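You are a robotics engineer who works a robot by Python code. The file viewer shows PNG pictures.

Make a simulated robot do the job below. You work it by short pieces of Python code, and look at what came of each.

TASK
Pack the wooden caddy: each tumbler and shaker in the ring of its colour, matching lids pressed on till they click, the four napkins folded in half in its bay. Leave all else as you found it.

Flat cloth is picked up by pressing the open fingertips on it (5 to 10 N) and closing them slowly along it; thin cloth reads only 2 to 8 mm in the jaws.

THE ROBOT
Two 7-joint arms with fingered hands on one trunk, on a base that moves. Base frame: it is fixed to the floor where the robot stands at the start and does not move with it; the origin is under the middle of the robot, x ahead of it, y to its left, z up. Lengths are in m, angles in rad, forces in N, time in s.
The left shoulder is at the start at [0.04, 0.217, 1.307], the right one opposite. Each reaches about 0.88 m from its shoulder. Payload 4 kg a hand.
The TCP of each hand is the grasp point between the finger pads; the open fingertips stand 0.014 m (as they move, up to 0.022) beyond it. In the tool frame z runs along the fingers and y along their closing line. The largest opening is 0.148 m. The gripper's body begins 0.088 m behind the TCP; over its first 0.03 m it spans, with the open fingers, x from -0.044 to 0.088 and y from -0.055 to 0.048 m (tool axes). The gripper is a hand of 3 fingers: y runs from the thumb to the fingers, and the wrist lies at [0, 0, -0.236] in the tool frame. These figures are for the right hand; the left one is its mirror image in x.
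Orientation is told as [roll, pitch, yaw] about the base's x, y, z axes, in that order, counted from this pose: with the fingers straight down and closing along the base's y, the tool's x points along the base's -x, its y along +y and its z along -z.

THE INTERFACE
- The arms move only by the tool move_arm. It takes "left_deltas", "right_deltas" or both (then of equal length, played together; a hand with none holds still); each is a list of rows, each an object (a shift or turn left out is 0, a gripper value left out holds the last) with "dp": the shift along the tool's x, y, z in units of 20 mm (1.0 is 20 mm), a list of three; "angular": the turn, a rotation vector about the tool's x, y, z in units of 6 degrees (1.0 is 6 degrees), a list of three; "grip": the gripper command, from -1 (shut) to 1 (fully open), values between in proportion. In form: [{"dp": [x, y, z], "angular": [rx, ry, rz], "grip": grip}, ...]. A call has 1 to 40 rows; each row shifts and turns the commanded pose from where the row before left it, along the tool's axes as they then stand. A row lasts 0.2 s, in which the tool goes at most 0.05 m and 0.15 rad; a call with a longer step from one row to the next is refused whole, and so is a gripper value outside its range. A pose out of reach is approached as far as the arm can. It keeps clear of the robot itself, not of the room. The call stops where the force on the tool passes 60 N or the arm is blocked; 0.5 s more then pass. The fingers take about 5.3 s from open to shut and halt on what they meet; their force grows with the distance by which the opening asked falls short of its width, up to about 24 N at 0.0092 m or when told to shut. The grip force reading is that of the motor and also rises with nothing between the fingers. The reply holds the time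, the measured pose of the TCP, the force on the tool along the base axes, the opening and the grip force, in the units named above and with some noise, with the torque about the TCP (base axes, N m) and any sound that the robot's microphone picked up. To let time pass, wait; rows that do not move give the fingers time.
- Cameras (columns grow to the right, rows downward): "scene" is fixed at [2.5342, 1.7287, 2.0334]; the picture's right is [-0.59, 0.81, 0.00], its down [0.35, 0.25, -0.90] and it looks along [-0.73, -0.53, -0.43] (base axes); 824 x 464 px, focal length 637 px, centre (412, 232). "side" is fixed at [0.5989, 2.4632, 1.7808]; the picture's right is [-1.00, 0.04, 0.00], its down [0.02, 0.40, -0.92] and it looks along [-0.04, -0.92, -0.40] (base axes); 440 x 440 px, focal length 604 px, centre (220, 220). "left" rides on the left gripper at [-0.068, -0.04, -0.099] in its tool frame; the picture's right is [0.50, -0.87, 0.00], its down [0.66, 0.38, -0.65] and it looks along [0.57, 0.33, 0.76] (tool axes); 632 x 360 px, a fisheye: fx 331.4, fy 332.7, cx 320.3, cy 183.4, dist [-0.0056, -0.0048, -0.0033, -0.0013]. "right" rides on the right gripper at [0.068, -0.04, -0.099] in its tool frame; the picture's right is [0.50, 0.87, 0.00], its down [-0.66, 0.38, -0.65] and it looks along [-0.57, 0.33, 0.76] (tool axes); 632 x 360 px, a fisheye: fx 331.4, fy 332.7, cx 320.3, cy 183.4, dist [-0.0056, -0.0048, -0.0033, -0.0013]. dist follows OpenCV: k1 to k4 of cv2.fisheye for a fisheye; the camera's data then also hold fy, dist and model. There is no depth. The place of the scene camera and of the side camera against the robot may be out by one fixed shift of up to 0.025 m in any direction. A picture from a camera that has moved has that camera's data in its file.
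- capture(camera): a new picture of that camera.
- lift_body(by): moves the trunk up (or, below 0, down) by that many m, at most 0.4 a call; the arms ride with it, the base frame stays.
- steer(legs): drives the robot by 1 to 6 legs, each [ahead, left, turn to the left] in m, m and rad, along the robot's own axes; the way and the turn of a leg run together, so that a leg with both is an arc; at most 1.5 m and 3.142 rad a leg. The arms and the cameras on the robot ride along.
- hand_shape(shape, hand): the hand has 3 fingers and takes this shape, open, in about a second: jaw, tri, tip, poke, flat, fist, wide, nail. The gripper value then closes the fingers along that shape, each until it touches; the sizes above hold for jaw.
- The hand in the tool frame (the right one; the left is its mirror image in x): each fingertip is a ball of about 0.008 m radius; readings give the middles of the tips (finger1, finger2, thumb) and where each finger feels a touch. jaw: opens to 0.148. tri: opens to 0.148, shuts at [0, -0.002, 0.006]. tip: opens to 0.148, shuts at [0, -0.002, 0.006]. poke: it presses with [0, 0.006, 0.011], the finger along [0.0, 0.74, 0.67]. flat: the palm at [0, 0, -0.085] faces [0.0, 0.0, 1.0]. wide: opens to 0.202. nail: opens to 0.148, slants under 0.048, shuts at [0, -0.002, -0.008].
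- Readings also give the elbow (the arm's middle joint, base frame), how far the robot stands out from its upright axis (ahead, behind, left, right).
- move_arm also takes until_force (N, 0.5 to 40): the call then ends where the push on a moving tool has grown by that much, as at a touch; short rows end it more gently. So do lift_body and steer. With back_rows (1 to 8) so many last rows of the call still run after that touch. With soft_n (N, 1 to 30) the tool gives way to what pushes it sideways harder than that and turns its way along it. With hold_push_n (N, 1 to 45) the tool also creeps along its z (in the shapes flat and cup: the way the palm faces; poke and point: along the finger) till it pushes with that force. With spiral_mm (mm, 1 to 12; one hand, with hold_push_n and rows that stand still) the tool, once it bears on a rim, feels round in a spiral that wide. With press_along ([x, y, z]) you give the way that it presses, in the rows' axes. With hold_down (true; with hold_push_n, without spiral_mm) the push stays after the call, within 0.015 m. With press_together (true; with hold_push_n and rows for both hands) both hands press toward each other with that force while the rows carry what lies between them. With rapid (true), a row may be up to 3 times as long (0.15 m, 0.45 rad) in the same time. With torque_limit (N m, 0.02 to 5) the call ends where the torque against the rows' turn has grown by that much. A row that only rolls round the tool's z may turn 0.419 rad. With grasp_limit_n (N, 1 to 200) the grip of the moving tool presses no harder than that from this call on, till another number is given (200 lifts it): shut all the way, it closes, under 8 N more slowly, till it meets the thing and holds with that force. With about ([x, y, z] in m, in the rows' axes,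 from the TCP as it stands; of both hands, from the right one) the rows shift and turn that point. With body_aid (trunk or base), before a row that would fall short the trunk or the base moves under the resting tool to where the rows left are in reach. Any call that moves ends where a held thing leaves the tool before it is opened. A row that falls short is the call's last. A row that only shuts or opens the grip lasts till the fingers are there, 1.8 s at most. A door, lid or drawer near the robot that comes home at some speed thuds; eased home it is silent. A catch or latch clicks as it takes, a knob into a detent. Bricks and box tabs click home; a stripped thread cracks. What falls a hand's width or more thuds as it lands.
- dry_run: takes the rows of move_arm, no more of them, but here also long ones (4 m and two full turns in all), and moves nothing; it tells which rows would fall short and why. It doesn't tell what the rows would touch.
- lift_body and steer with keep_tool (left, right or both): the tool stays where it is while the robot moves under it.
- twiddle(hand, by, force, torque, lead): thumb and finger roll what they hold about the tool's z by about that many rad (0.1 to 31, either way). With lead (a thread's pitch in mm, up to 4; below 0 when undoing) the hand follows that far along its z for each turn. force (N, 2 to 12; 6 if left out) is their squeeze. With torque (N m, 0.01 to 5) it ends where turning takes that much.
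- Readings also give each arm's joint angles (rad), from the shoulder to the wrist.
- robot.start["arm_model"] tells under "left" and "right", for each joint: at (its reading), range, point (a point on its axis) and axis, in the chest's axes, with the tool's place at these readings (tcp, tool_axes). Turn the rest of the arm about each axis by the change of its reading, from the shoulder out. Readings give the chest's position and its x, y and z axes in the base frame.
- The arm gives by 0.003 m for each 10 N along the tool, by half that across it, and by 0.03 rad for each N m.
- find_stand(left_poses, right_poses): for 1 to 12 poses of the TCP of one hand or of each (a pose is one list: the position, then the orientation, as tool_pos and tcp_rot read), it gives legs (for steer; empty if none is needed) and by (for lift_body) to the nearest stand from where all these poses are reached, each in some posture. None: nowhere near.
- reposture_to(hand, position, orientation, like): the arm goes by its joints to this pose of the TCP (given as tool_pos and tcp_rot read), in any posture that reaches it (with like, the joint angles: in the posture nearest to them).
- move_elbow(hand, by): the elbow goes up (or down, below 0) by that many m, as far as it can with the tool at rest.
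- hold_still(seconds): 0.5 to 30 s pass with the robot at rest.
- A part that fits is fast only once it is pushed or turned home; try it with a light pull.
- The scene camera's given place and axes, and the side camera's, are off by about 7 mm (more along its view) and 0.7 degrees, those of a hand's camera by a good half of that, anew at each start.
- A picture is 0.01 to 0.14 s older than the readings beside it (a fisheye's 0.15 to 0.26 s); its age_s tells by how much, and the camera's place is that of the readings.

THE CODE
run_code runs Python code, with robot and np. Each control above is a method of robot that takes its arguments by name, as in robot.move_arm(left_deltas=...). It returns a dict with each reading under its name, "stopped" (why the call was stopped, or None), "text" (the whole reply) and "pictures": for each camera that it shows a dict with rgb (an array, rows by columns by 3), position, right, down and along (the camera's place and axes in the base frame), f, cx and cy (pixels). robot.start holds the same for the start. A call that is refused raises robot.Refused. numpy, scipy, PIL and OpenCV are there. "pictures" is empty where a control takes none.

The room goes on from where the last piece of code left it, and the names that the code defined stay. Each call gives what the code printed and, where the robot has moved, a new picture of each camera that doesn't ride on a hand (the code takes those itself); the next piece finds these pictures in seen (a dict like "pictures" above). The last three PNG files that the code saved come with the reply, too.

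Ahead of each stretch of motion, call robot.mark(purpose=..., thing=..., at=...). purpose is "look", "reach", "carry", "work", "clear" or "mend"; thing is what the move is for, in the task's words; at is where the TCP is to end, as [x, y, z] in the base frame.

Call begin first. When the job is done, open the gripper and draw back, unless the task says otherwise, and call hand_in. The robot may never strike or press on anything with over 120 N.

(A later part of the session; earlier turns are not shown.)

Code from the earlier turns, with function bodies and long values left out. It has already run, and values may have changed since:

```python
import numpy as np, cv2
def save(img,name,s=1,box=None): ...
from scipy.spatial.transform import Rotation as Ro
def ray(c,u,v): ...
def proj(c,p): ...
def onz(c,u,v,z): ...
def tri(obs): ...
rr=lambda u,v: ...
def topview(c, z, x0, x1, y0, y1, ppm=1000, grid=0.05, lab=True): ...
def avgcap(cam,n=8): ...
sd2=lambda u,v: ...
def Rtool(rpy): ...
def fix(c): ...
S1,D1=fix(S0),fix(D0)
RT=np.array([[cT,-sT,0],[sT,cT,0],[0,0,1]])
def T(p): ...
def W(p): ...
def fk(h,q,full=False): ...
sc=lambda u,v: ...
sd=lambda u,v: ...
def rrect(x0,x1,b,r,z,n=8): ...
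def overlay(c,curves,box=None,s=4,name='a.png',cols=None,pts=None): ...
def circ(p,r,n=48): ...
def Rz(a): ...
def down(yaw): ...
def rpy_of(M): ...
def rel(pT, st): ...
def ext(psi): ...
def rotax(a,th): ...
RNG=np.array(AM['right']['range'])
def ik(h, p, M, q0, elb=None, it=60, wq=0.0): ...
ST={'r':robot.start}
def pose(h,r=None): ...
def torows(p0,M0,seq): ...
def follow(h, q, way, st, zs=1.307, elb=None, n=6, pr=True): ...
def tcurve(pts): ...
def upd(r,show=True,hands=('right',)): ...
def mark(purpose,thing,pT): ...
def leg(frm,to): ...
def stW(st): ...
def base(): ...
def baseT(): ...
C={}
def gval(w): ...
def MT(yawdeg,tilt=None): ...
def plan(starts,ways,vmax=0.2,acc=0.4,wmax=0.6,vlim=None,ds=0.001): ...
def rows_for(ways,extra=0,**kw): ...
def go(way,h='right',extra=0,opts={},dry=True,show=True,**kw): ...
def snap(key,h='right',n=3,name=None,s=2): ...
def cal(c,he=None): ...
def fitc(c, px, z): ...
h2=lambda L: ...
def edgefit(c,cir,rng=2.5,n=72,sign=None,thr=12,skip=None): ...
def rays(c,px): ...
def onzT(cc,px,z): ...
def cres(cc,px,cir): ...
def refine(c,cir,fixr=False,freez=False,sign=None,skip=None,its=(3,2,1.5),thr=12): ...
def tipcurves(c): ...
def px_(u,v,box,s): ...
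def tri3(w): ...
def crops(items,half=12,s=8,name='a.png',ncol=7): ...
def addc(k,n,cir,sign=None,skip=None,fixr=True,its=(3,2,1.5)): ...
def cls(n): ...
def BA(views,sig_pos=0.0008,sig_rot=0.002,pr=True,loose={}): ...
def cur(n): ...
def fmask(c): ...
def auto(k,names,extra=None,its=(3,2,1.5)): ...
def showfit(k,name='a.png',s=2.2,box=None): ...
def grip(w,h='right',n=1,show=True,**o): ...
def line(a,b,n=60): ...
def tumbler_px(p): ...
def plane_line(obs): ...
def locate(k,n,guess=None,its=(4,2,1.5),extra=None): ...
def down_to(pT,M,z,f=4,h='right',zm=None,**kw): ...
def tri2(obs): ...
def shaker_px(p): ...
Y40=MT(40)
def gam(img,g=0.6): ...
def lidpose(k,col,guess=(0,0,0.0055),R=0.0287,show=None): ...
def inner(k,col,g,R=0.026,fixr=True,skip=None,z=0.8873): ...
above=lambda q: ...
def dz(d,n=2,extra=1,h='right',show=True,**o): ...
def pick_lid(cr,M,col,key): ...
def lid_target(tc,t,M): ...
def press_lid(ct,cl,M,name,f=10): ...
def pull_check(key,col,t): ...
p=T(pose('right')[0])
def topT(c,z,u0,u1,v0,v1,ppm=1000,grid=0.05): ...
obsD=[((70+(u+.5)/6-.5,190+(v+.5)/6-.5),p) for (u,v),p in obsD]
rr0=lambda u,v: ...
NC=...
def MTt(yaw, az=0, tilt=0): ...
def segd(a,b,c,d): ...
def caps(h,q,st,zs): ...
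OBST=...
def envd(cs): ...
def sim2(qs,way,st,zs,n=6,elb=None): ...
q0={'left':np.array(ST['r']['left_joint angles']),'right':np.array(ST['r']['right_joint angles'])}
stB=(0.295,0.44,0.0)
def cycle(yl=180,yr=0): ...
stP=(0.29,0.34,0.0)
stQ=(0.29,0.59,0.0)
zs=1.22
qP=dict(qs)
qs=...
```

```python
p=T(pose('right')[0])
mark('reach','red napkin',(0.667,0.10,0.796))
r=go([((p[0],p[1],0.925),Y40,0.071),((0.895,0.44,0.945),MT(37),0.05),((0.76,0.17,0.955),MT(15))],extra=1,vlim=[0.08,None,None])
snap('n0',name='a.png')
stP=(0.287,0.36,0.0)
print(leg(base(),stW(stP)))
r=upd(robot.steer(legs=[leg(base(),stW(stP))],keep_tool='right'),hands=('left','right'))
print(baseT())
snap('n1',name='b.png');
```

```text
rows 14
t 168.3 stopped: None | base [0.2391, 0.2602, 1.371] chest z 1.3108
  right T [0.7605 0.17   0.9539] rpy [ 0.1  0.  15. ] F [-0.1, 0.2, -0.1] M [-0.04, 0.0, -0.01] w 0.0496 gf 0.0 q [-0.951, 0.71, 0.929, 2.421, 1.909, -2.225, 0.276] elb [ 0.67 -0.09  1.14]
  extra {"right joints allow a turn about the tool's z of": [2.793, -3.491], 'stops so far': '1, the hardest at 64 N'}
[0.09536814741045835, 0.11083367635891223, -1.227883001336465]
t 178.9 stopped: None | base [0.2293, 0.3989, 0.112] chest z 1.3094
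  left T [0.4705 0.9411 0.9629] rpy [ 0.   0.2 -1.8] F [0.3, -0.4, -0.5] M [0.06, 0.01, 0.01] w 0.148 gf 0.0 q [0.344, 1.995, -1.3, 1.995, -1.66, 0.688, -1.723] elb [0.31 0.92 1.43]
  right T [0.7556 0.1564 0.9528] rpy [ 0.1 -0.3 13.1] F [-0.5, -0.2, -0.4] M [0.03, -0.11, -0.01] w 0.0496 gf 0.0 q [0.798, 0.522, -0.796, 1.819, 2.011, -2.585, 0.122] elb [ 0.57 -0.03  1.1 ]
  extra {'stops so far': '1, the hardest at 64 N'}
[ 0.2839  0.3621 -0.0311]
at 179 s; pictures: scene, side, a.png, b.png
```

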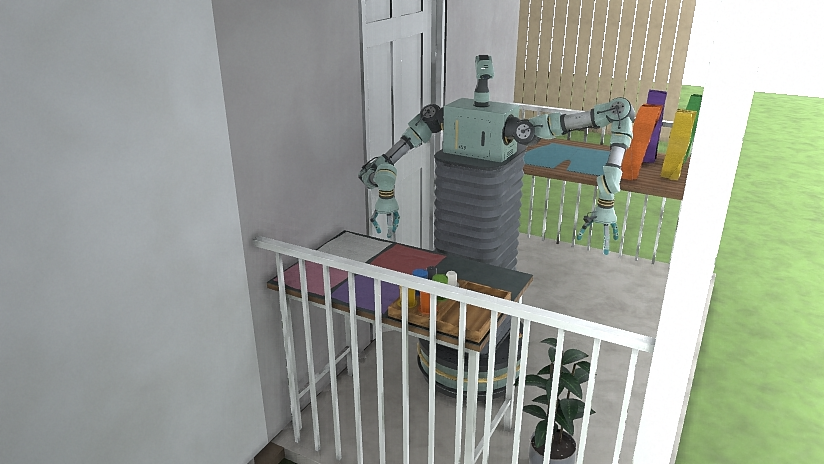

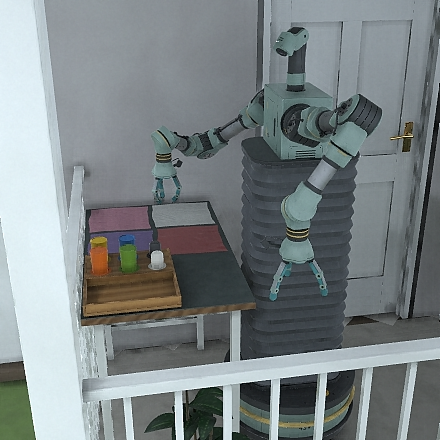

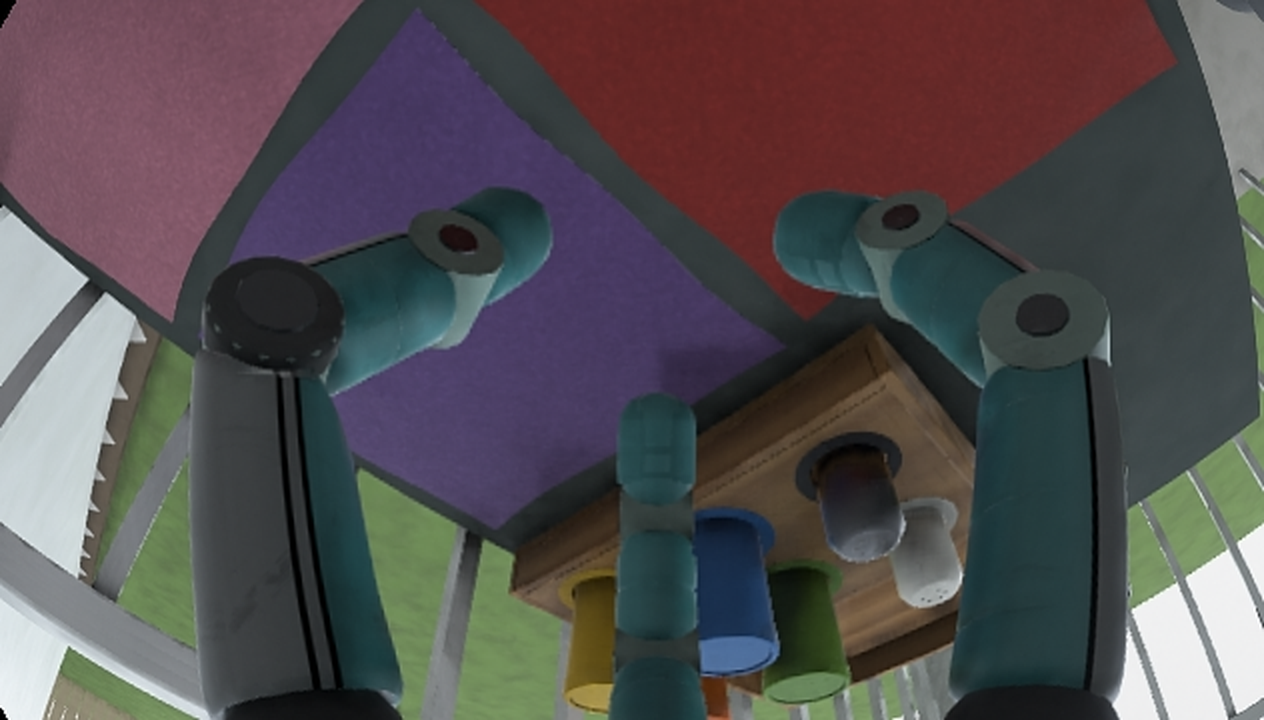

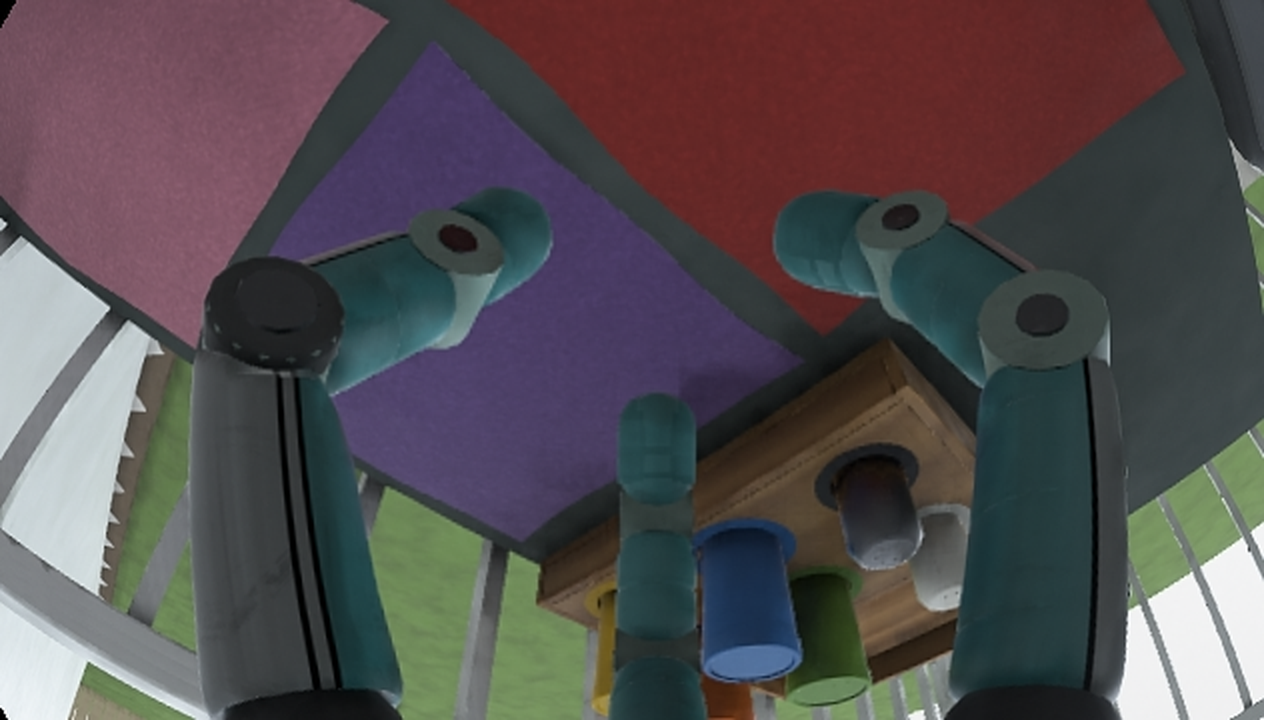

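```python
for k,pts in [('n0',[(809,319),(786,345),(497,528),(418,7),(1177,65),(170,322),(514,592)]),('n1',[(823,335),(806,359),(524,540),(436,41),(1186,72),(390,20),(539,603)])]:
    print(k,[np.round(T(onz(cal(C[k]),*h2([uv])[0],0.780 if i<6 else 0.8205))[:2],4).tolist() for i,uv in enumerate(pts)])
def dry(ways,dzs=0,dv=0):
    a={}
    for h,w in ways.items():
        a[h+'_deltas']=torows(*pose(h),[(W(np.array(x[0])+[0,-dv,dzs]),RT@x[1],None) for x in w])
    return robot.dry_run(**a)['text']
UC=0.667
L=[((0.60,0.66,0.9),MT(90)),((UC,0.286,0.85),MT(180)),((UC,0.286,0.796),MT(180)),((UC,0.279,0.796),MT(180)),((UC,0.279,0.95),MT(180))]
Rr=[((0.70,0.12,0.88),MT(5)),((UC,0.102,0.85),MT(0)),((UC,0.102,0.796),MT(0)),((UC,0.109,0.796),MT(0)),((UC,0.109,0.95),MT(0))]
print(dry({'left':L,'right':Rr},0.05))
sh=lambda w,dv:[(np.array(x[0])-[0,dv,0],x[1]) for x in w]
L2=[((0.80,0.71,0.97),MTt(135,130,15)),((1.0,0.735,0.95),MTt(90,150,35)),((1.0,0.715,0.87),MTt(90,150,35)),((1.0,0.553,0.815),MTt(90,140,40))]
R2=[((0.68,0.59,0.97),MTt(-45,220,15)),((0.832,0.735,0.95),MTt(-90,200,35)),((0.832,0.715,0.87),MTt(-90,200,35)),((0.832,0.553,0.815),MTt(-90,180,30))]
print(dry({'left':L+sh(L2,0.21),'right':Rr+sh(R2,0.21)},0.05))
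print(dry({'right':[((0.885,-0.025,0.796),MT(-15))]},0.05))
```

```text
n0 [[0.7895, 0.3178], [0.8089, 0.3233], [1.0579, 0.3163], [0.8044, 0.0764], [0.5405, 0.326], [1.0608, 0.0477], [1.0629, 0.3419]]
n1 [[0.7913, 0.3172], [0.8081, 0.3239], [1.0576, 0.3168], [0.8043, 0.0775], [0.5389, 0.3257], [0.8091, 0.0553], [1.0652, 0.3414]]
every row is in reach
left fingertips at the last pose, as now bent (base frame): [[0.555, 0.32, 0.994], [0.696, 0.34, 0.994], [0.608, 0.452, 0.994]]
right fingertips at the last pose, as now bent (base frame): [[0.613, 0.214, 0.995], [0.67, 0.222, 0.995], [0.648, 0.17, 0.994]]
every row is in reach
left fingertips at the last pose, as now bent (base frame): [[0.908, 0.534, 0.811], [0.91, 0.405, 0.87], [1.012, 0.499, 0.901]]
right fingertips at the last pose, as now bent (base frame): [[0.786, 0.489, 0.869], [0.794, 0.431, 0.869], [0.748, 0.454, 0.844]]
every row is in reach
right fingertips at the last pose, as now bent (base frame): [[0.852, 0.12, 0.841], [0.909, 0.113, 0.841], [0.875, 0.068, 0.841]]
at 179 s; pictures: scene, side
```

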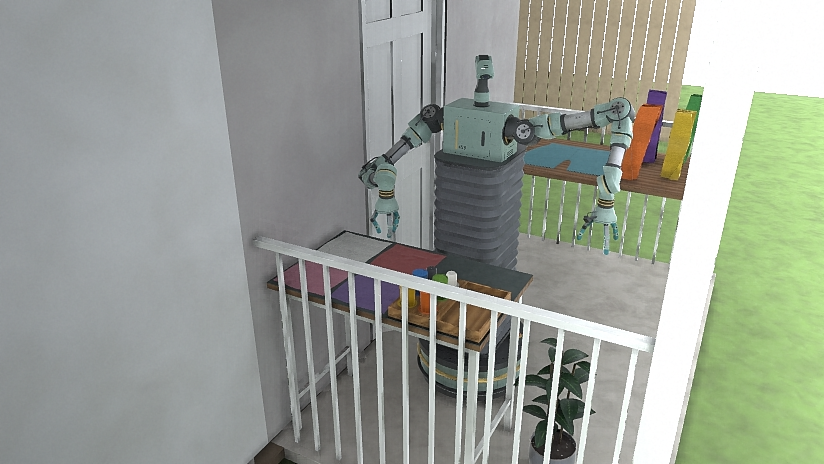

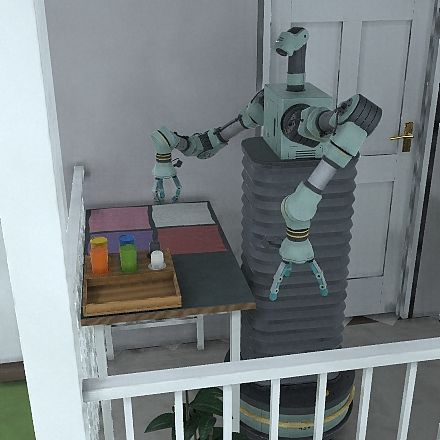

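```python
print(dry({'left':L[:2]+[((UC,0.268,0.796),MT(180)),((UC,0.268,0.95),MT(180))],'right':Rr[:2]+[((UC,0.112,0.796),MT(0)),((UC,0.112,0.95),MT(0))]},0.05).split('\n')[0])
BOTH=('left','right')
r=upd(robot.lift_body(by=-0.05),hands=BOTH)
mark('reach','red napkin',(0.665,0.104,0.796))
r=go({'left':[((0.60,0.62,0.895),MT(90),0.05),((0.662,0.33,0.85),MT(176)),((0.667,0.276,0.818),MT(180))],
      'right':[((0.71,0.125,0.87),MT(6),0.05),((0.67,0.106,0.83),MT(0)),((0.665,0.104,0.818),MT(0))]},extra=2)
snap('n2',name='a.png');snap('l2','left',name='b.png');
```

```text
every row is in reach
t 180.3 stopped: None | base [0.2293, 0.3989, 0.112] chest z 1.2592
  left T [0.47   0.9403 0.9134] rpy [ 0.   0.2 -1.8] F [0.0, -0.3, 0.0] M [0.04, -0.03, 0.01] w 0.148 gf 0.1 q [0.34, 1.997, -1.299, 1.998, -1.658, 0.686, -1.721] elb [0.31 0.92 1.38]
  right T [0.7554 0.1559 0.9029] rpy [ 0.1 -0.3 13.1] F [-1.1, -0.2, -0.1] M [0.04, -0.19, -0.01] w 0.0496 gf 0.0 q [0.798, 0.522, -0.796, 1.819, 2.012, -2.585, 0.124] elb [ 0.57 -0.03  1.04]
  extra {'stops so far': '1, the hardest at 64 N'}
rows 32
t 187.7 stopped: None | base [0.2293, 0.3989, 0.112] chest z 1.2592
  left T [0.6671 0.2767 0.8173] rpy [   0.    -0.2 -180. ] F [-0.3, -0.5, 0.2] M [0.07, -0.07, 0.02] w 0.0484 gf 0.0 q [1.028, 0.059, -1.573, 1.628, -2.726, 1.908, 2.555] elb [0.65 0.56 1.07]
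  right T [0.6646 0.1038 0.8182] rpy [0.1 0.2 0.2] F [-0.3, -0.2, 0.4] M [0.03, -0.05, -0.01] w 0.0496 gf 0.0 q [0.48, 0.723, -0.775, 2.019, 1.669, -2.241, 0.089] elb [ 0.47 -0.09  1.01]
  extra {'left_mean force': [-0.2, -0.28, 0.29], 'right_mean force': [-0.1, 0.39, 0.2], "left joints allow a turn about the tool's z of": [6.109, -0.524], "right joints allow a turn about the tool's z of": [2.793, -3.142], 'stops so far': '1, the hardest at 64 N'}
at 188 s; pictures: scene, side, a.png, b.png
```

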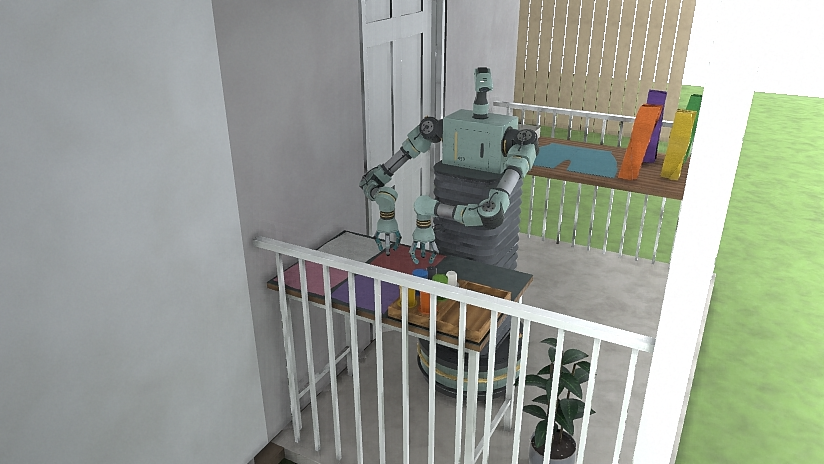

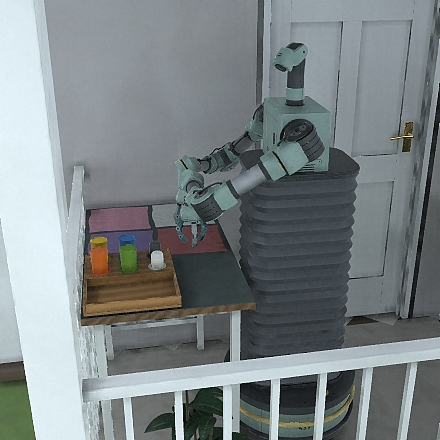

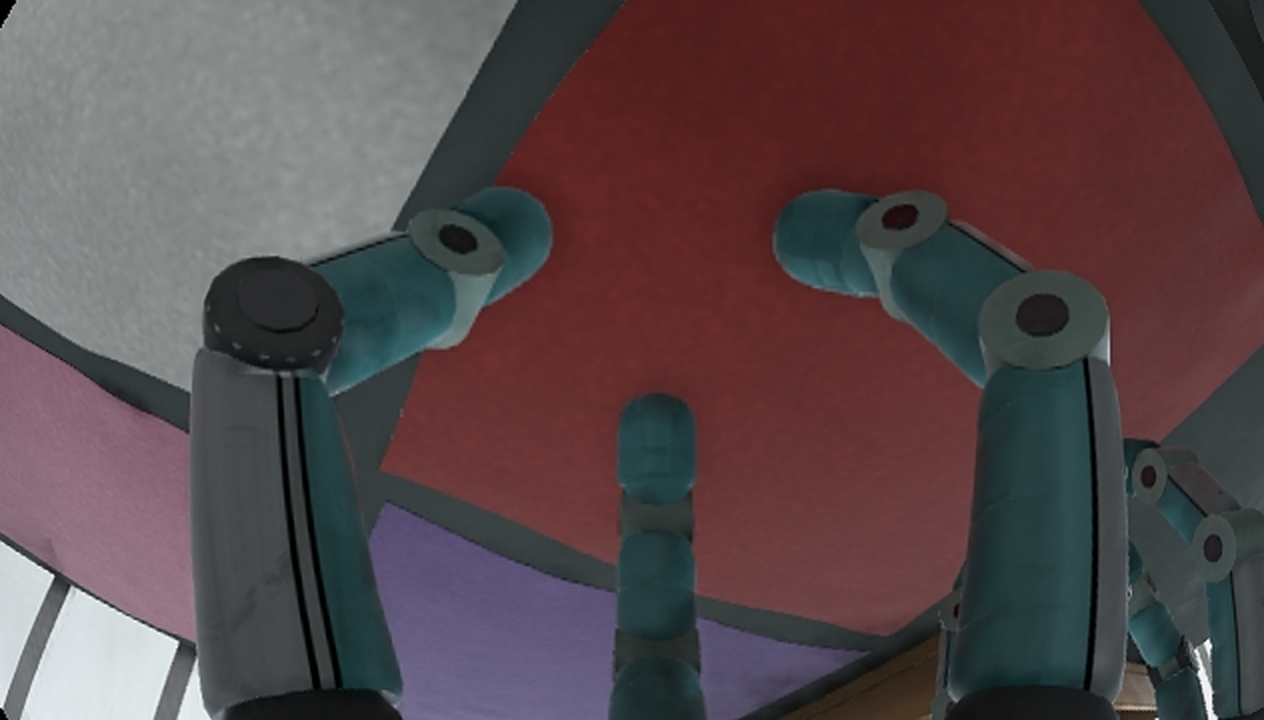

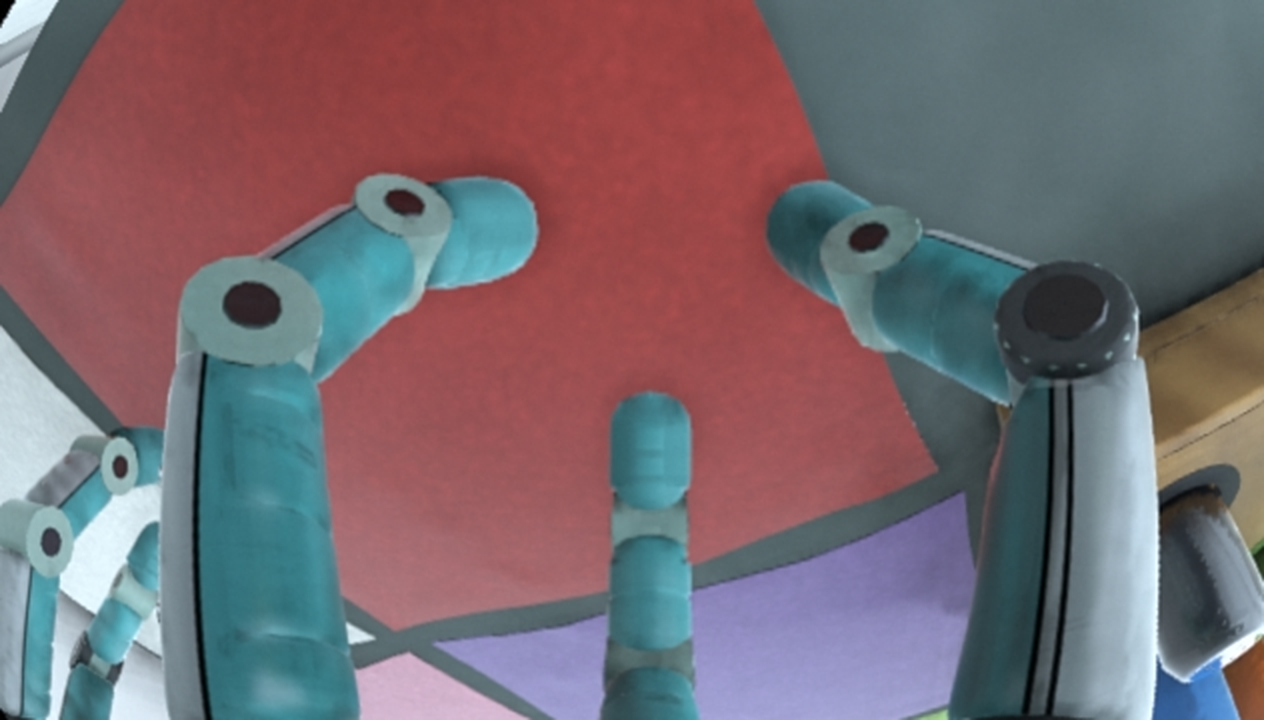

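```python
def both_down(z=0.789,f=3.5):
    ways={}
    for h in BOTH:
        p=T(pose(h)[0]); ways[h]=[((p[0],p[1],z),None)]
    return go(ways,vmax=0.03,opts=dict(until_force=f))
def pinch(w0=0.05,inward=0.006,push=7,n=10,pre=3):
    pl,pr=pose('left')[0],pose('right')[0]; e=(pl-pr)*[1,1,0]; e/=np.linalg.norm(e); a={}
    for h,sg in (('left',-1),('right',1)):
        M=pose(h)[1]; d=M.T@(sg*e*inward/n)/0.02; d[2]=0
        a[h+'_deltas']=[{}]*pre+[{'dp':[float(x) for x in d],'grip':gval(w0*(1-(i+1)/n))} for i in range(n)]+[{'grip':-1.0}]*2
    return upd(robot.move_arm(**a,hold_push_n=push,grasp_limit_n=200),True,BOTH)
r=both_down()
mark('work','red napkin',(0.665,0.11,0.796))
r=pinch()
print(r['left_fingertips'],r['right_fingertips'])
snap('n3',name='a.png');snap('l3','left',name='b.png');
```

```text
rows 6
t 189.6 stopped: stopped in row 6 (left hand): the force on the tool changed by as much as was asked; the commanded pose now lies on the row's line, as far along as the tool got | base [0.2293, 0.3989, 0.112] chest z 1.2584
  left T [0.6672 0.2763 0.7959] rpy [  -0.1   -0.2 -180.1] F [-0.4, -0.4, 0.8] M [0.04, -0.09, 0.02] w 0.0508 gf 0.1 q [1.025, 0.052, -1.625, 1.581, -2.688, 1.817, 2.592] elb [0.65 0.55 1.07]
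  right T [0.6645 0.1041 0.7958] rpy [0.1 0.1 0.2] F [-0.8, -0.2, 0.7] M [0.0, -0.21, -0.02] w 0.0504 gf 0.0 q [0.419, 0.686, -0.735, 1.974, 1.583, -2.211, 0.01] elb [ 0.46 -0.08  1.  ]
  extra {"left joints allow a turn about the tool's z of": [6.109, -0.524], "right joints allow a turn about the tool's z of": [2.967, -2.967], 'stops so far': '1, the hardest at 64 N', 'stopped in row 6 (left hand)': "the force on the tool changed by as much as was asked; the commanded pose now lies on the row's line, as far along as the tool got"}
t 191.3 stopped: stopped in row 4 (left hand): the held thing left the tool; the commanded pose is now the measured one | base [0.2293, 0.3989, 0.112] chest z 1.2585
  left T [0.6664 0.2745 0.7955] rpy [  -0.2   -0.2 -180.1] F [-0.1, -2.4, 6.1] M [0.16, -0.02, 0.01] w 0.0436 gf 0.0 q [1.025, 0.045, -1.627, 1.574, -2.688, 1.819, 2.592] elb [0.65 0.55 1.07]
  right T [0.6646 0.1049 0.7945] rpy [0.1 0.  0.2] F [-0.5, 0.2, 5.7] M [0.03, -0.05, -0.01] w 0.0448 gf 0.1 q [0.419, 0.682, -0.737, 1.969, 1.576, -2.206, 0.007] elb [ 0.46 -0.08  1.  ]
  extra {"left joints allow a turn about the tool's z of": [6.109, -0.524], "right joints allow a turn about the tool's z of": [2.967, -2.967], 'stops so far': '1, the hardest at 64 N', 'stopped in row 4 (left hand)': 'the held thing left the tool; the commanded pose is now the measured one'}
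[[-0.0258, 0.015, 0.0065], [0.025, 0.0137, 0.0053], [0.0006, -0.0305, 0.0058]] [[0.024, 0.0141, 0.0052], [-0.0245, 0.0143, 0.0048], [0.0, -0.0282, 0.005]]
at 191 s; pictures: scene, side, a.png, b.png
```

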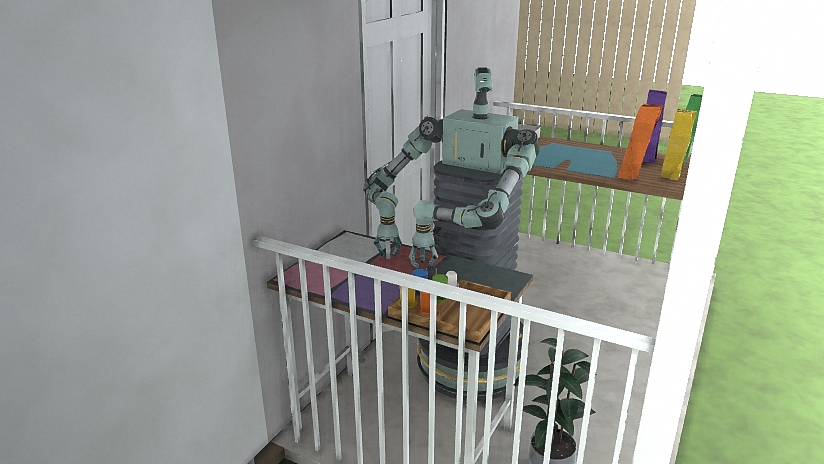

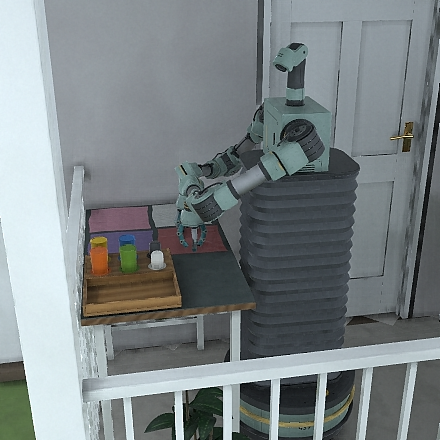

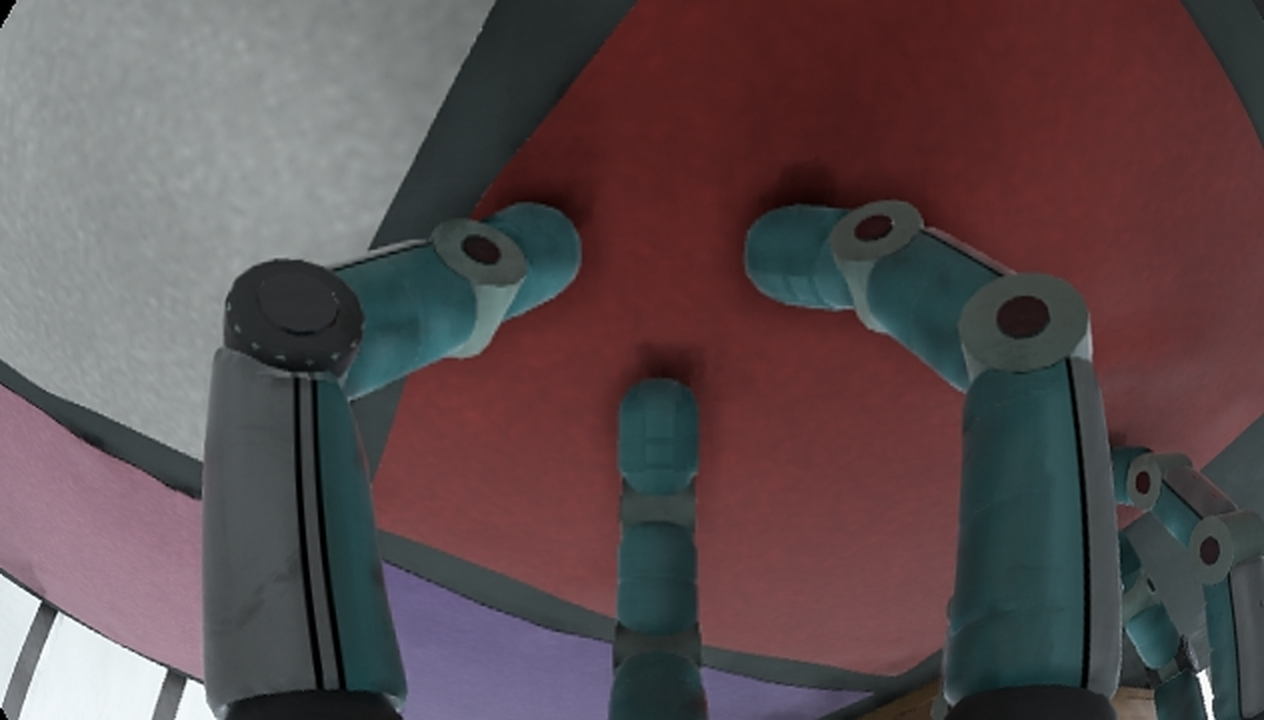

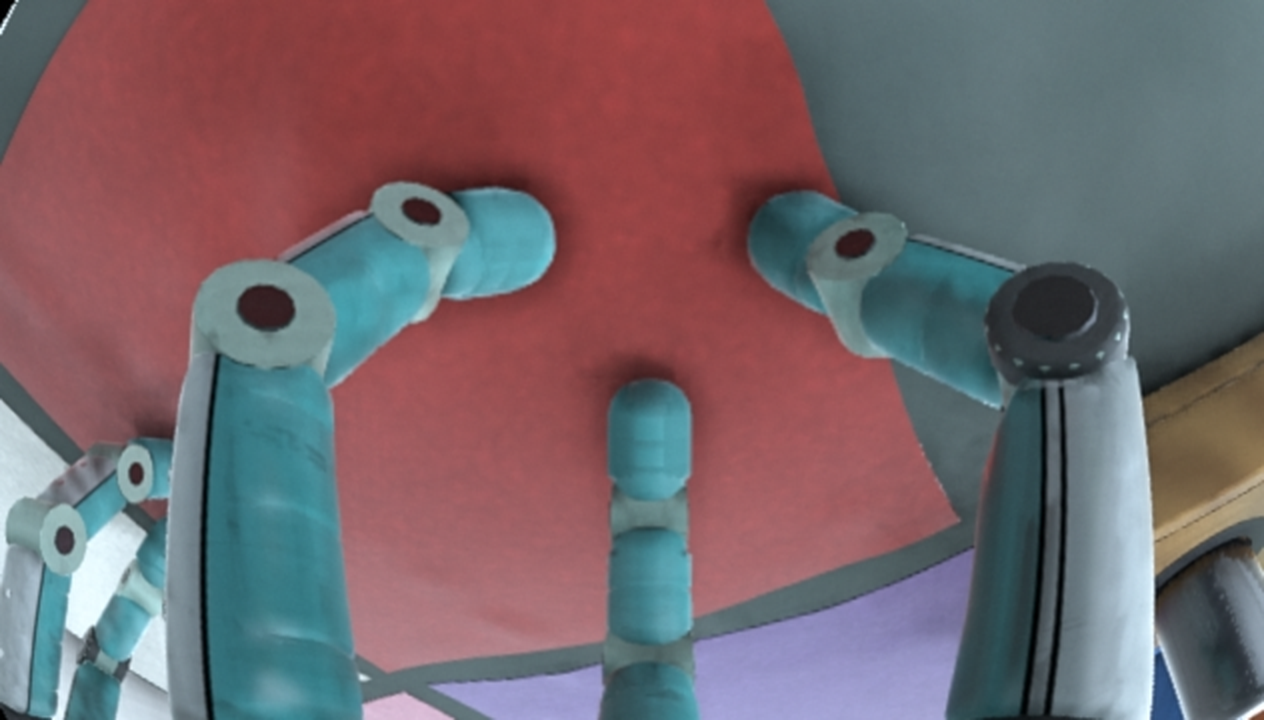

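```python
r=pinch(w0=0.044,inward=0.005,n=8,pre=0)
print(r['left_fingertips'],r['right_fingertips'])
snap('n3',name='a.png');snap('l3','left',name='b.png');
```

```text
t 192.5 stopped: stopped in row 1 (right hand): the held thing left the tool; the commanded pose is now the measured one | base [0.2293, 0.3989, 0.112] chest z 1.2586
  left T [0.6659 0.2751 0.7946] rpy [  -0.2   -0.2 -180.1] F [-0.3, -1.4, 5.8] M [0.11, 0.03, 0.0] w 0.038 gf 0.0 q [1.023, 0.047, -1.627, 1.574, -2.69, 1.817, 2.592] elb [0.65 0.55 1.07]
  right T [0.6646 0.1061 0.7943] rpy [0.2 0.  0.2] F [-1.2, 1.1, 5.8] M [-0.01, -0.14, -0.02] w 0.0372 gf 0.0 q [0.419, 0.681, -0.737, 1.969, 1.574, -2.204, 0.007] elb [ 0.46 -0.08  1.  ]
  extra {"left joints allow a turn about the tool's z of": [6.109, -0.524], "right joints allow a turn about the tool's z of": [2.967, -2.967], 'stops so far': '1, the hardest at 64 N', 'stopped in row 1 (right hand)': 'the held thing left the tool; the commanded pose is now the measured one'}
[[-0.021, 0.0118, 0.0053], [0.0195, 0.0128, 0.0049], [0.0003, -0.0257, 0.0049]] [[0.0216, 0.0119, 0.0052], [-0.0215, 0.0123, 0.0049], [-0.0001, -0.0239, 0.0052]]
at 192 s; pictures: scene, side, a.png, b.png
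```

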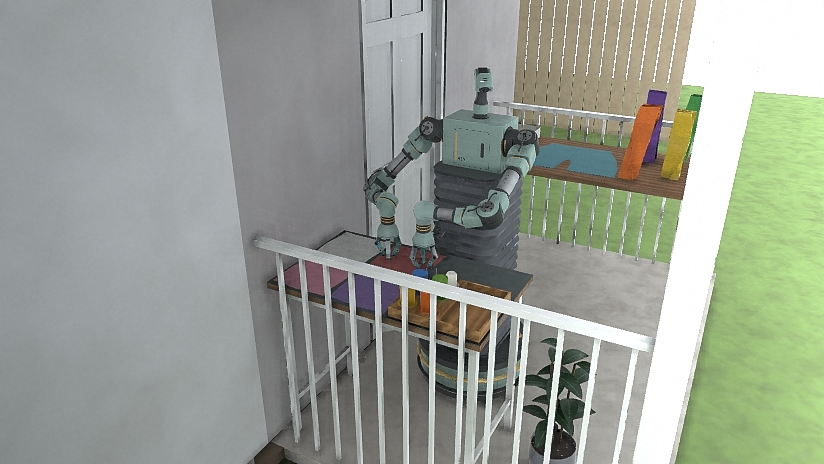

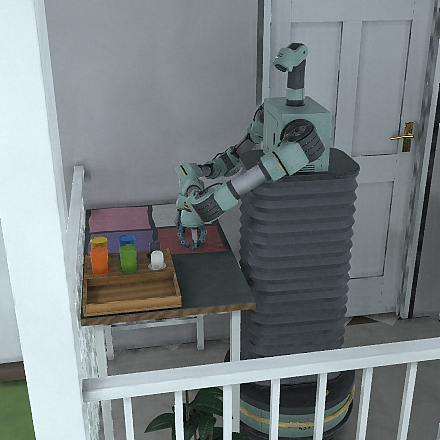

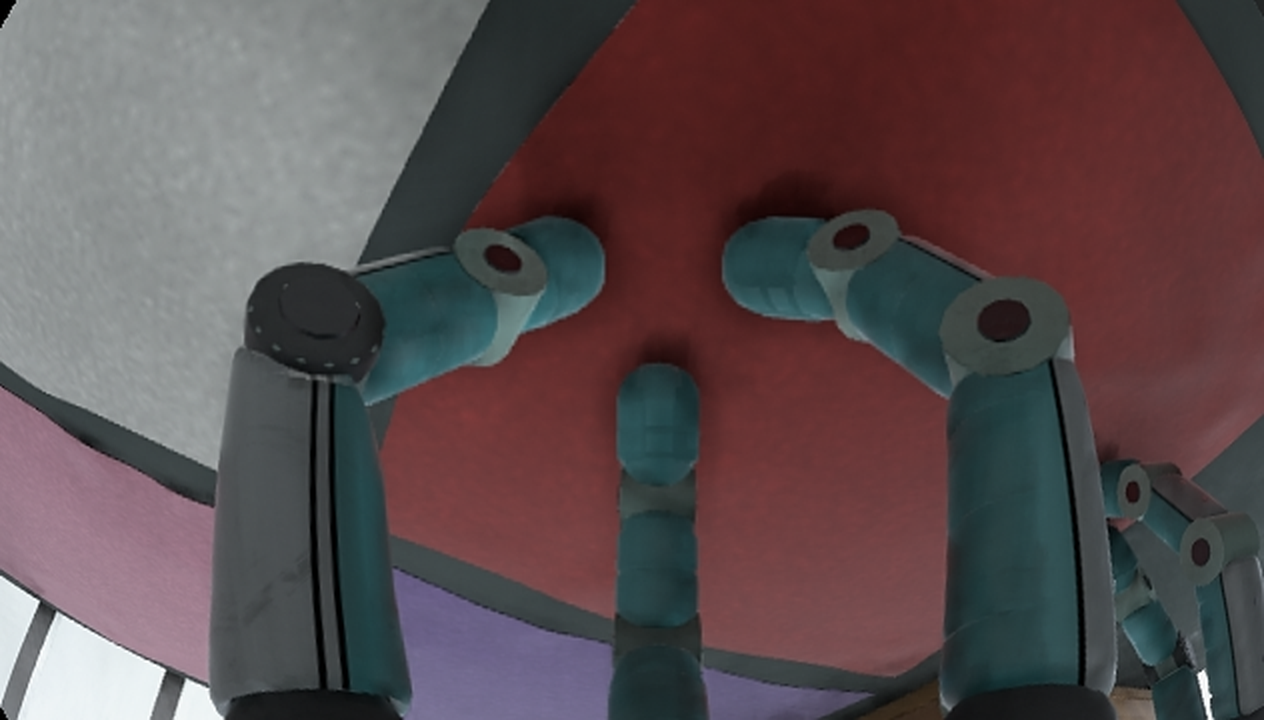

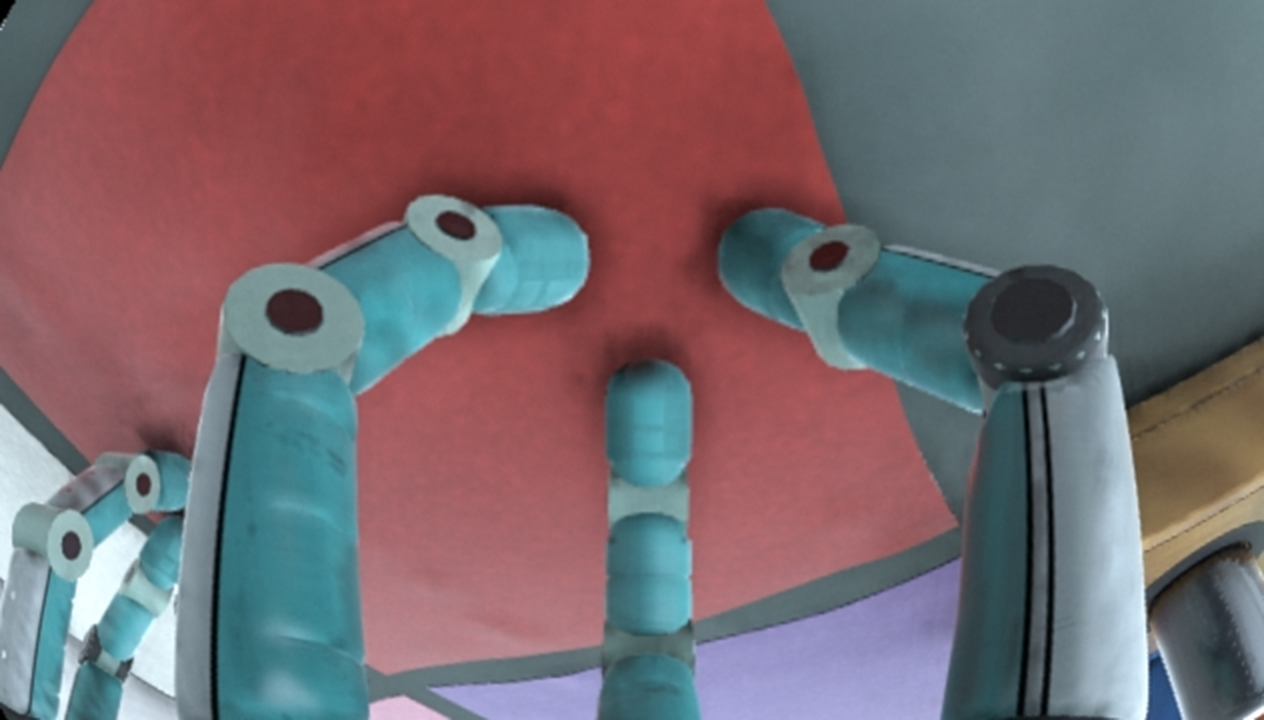

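```python
rows=[{'grip':gval(w)} for w in (0.031,0.025,0.019,0.013,0.0)]+[{}]*2
r=upd(robot.move_arm(left_deltas=rows,right_deltas=rows,hold_push_n=8),True,BOTH)
print(r['left_fingertips'],r['right_fingertips'])
snap('n3',name='a.png');snap('l3','left',name='b.png');
```

```text
t 193.6 stopped: stopped in row 1 (left hand): the held thing left the tool; the commanded pose is now the measured one | base [0.2293, 0.3989, 0.112] chest z 1.2586
  left T [0.6661 0.2747 0.7944] rpy [  -0.2   -0.2 -180.1] F [-0.1, -1.4, 6.0] M [0.13, -0.02, 0.01] w 0.0292 gf 0.0 q [1.021, 0.047, -1.627, 1.573, -2.69, 1.817, 2.592] elb [0.65 0.55 1.06]
  right T [0.6644 0.1058 0.7941] rpy [0.2 0.  0.2] F [-1.3, 1.7, 7.0] M [-0.03, -0.1, -0.04] w 0.0292 gf 0.1 q [0.417, 0.682, -0.737, 1.969, 1.573, -2.203, 0.005] elb [ 0.46 -0.08  1.  ]
  extra {"left joints allow a turn about the tool's z of": [6.109, -0.524], "right joints allow a turn about the tool's z of": [2.967, -2.967], 'stops so far': '1, the hardest at 64 N', 'stopped in row 1 (left hand)': 'the held thing left the tool; the commanded pose is now the measured one'}
[[-0.0171, 0.0094, 0.0049], [0.0182, 0.0097, 0.0049], [0.0007, -0.0193, 0.0057]] [[0.017, 0.0098, 0.0045], [-0.0174, 0.01, 0.0057], [-0.0006, -0.0193, 0.0034]]
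at 194 s; pictures: scene, side, a.png, b.png
```

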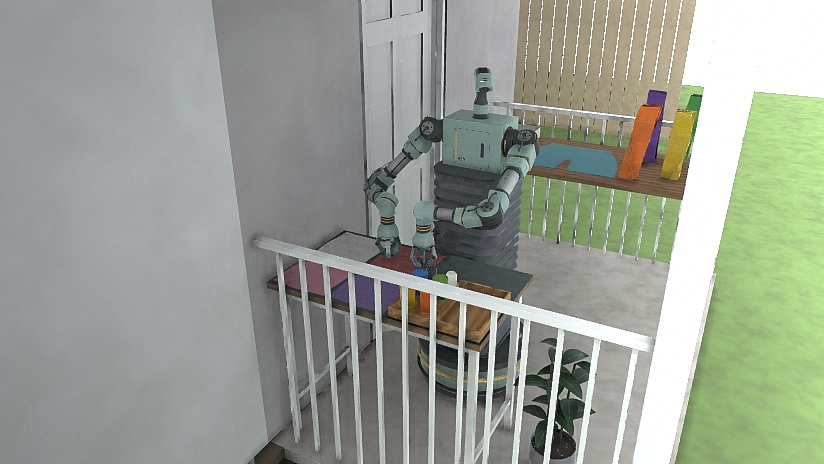

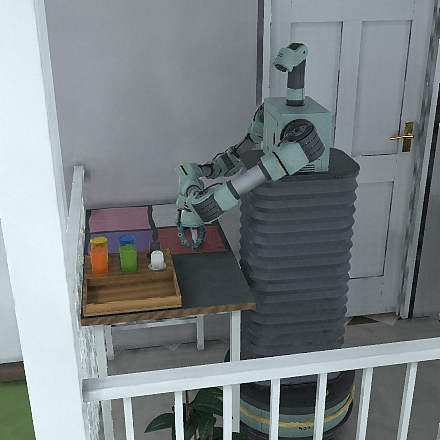

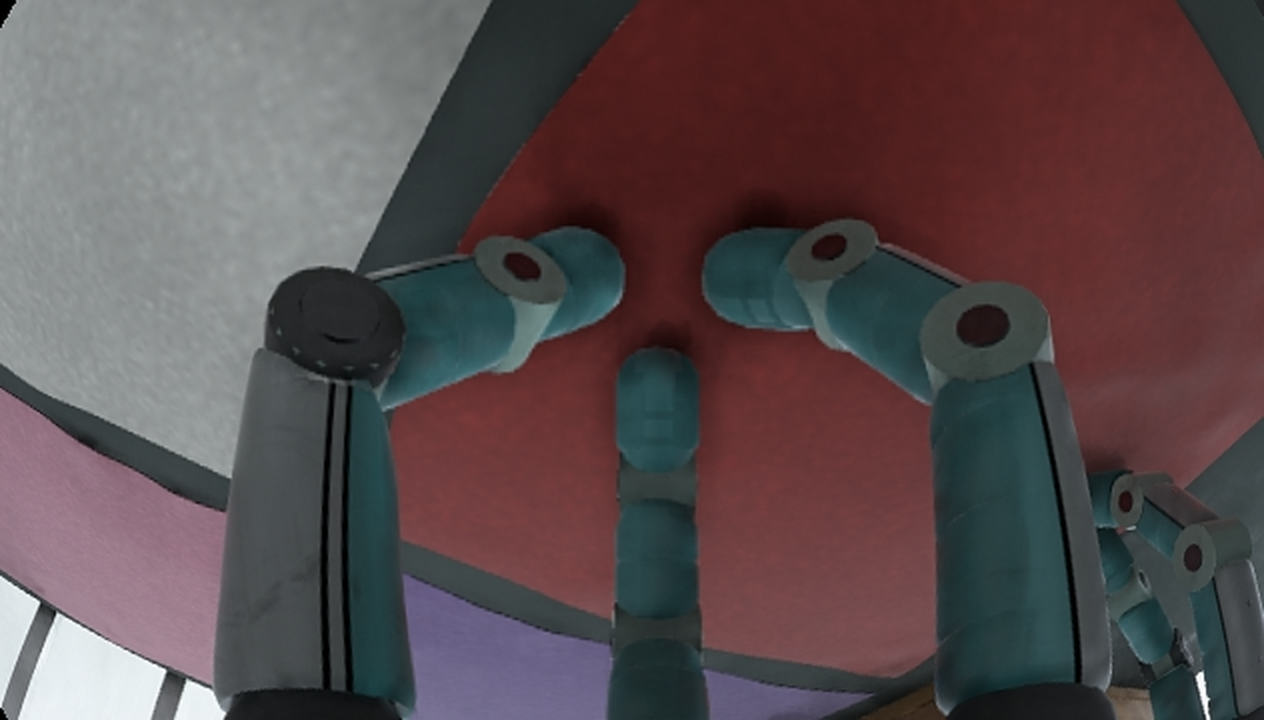

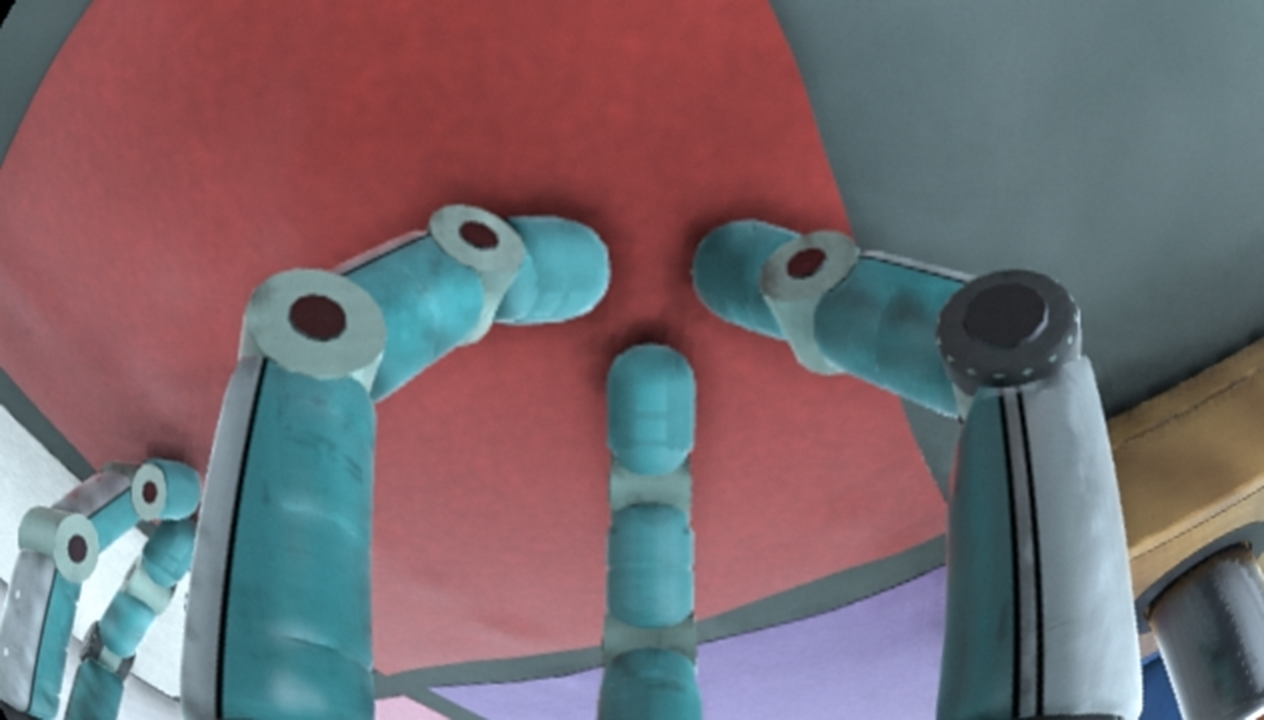

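```python
rows=[{'grip':-1.0}]+[{}]*3
r=upd(robot.move_arm(left_deltas=rows,right_deltas=rows,hold_push_n=8),True,BOTH)
print(r['left_fingertips'],r['right_fingertips'])
snap('n3',name='a.png');snap('l3','left',name='b.png');
```

```text
t 195.5 stopped: stopped in row 1 (left hand): the held thing left the tool; the commanded pose is now the measured one | base [0.2293, 0.3989, 0.112] chest z 1.2585
  left T [0.6661 0.2752 0.7946] rpy [  -0.2   -0.2 -180.1] F [-0.7, -0.1, 6.6] M [0.05, -0.04, 0.0] w 0.006 gf 0.0 q [1.023, 0.049, -1.627, 1.576, -2.69, 1.819, 2.592] elb [0.65 0.55 1.07]
  right T [0.6642 0.1046 0.7925] rpy [0.1 0.1 0.2] F [0.5, -0.8, 0.1] M [0.16, -0.03, -0.01] w 0.0088 gf 23.7 q [0.415, 0.682, -0.737, 1.965, 1.569, -2.199, 0.0] elb [ 0.45 -0.08  1.  ]
  extra {"left joints allow a turn about the tool's z of": [6.109, -0.524], "right joints allow a turn about the tool's z of": [2.967, -2.967], 'stops so far': '1, the hardest at 64 N', 'stopped in row 1 (left hand)': 'the held thing left the tool; the commanded pose is now the measured one'}
[[-0.0084, 0.0039, 0.005], [0.0048, 0.0027, 0.0048], [0.0003, -0.0104, 0.0049]] [[0.0056, 0.0066, 0.0008], [-0.0054, 0.005, 0.0006], [-0.0006, -0.0015, 0.0031]]
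at 196 s; pictures: scene, side, a.png, b.png
```

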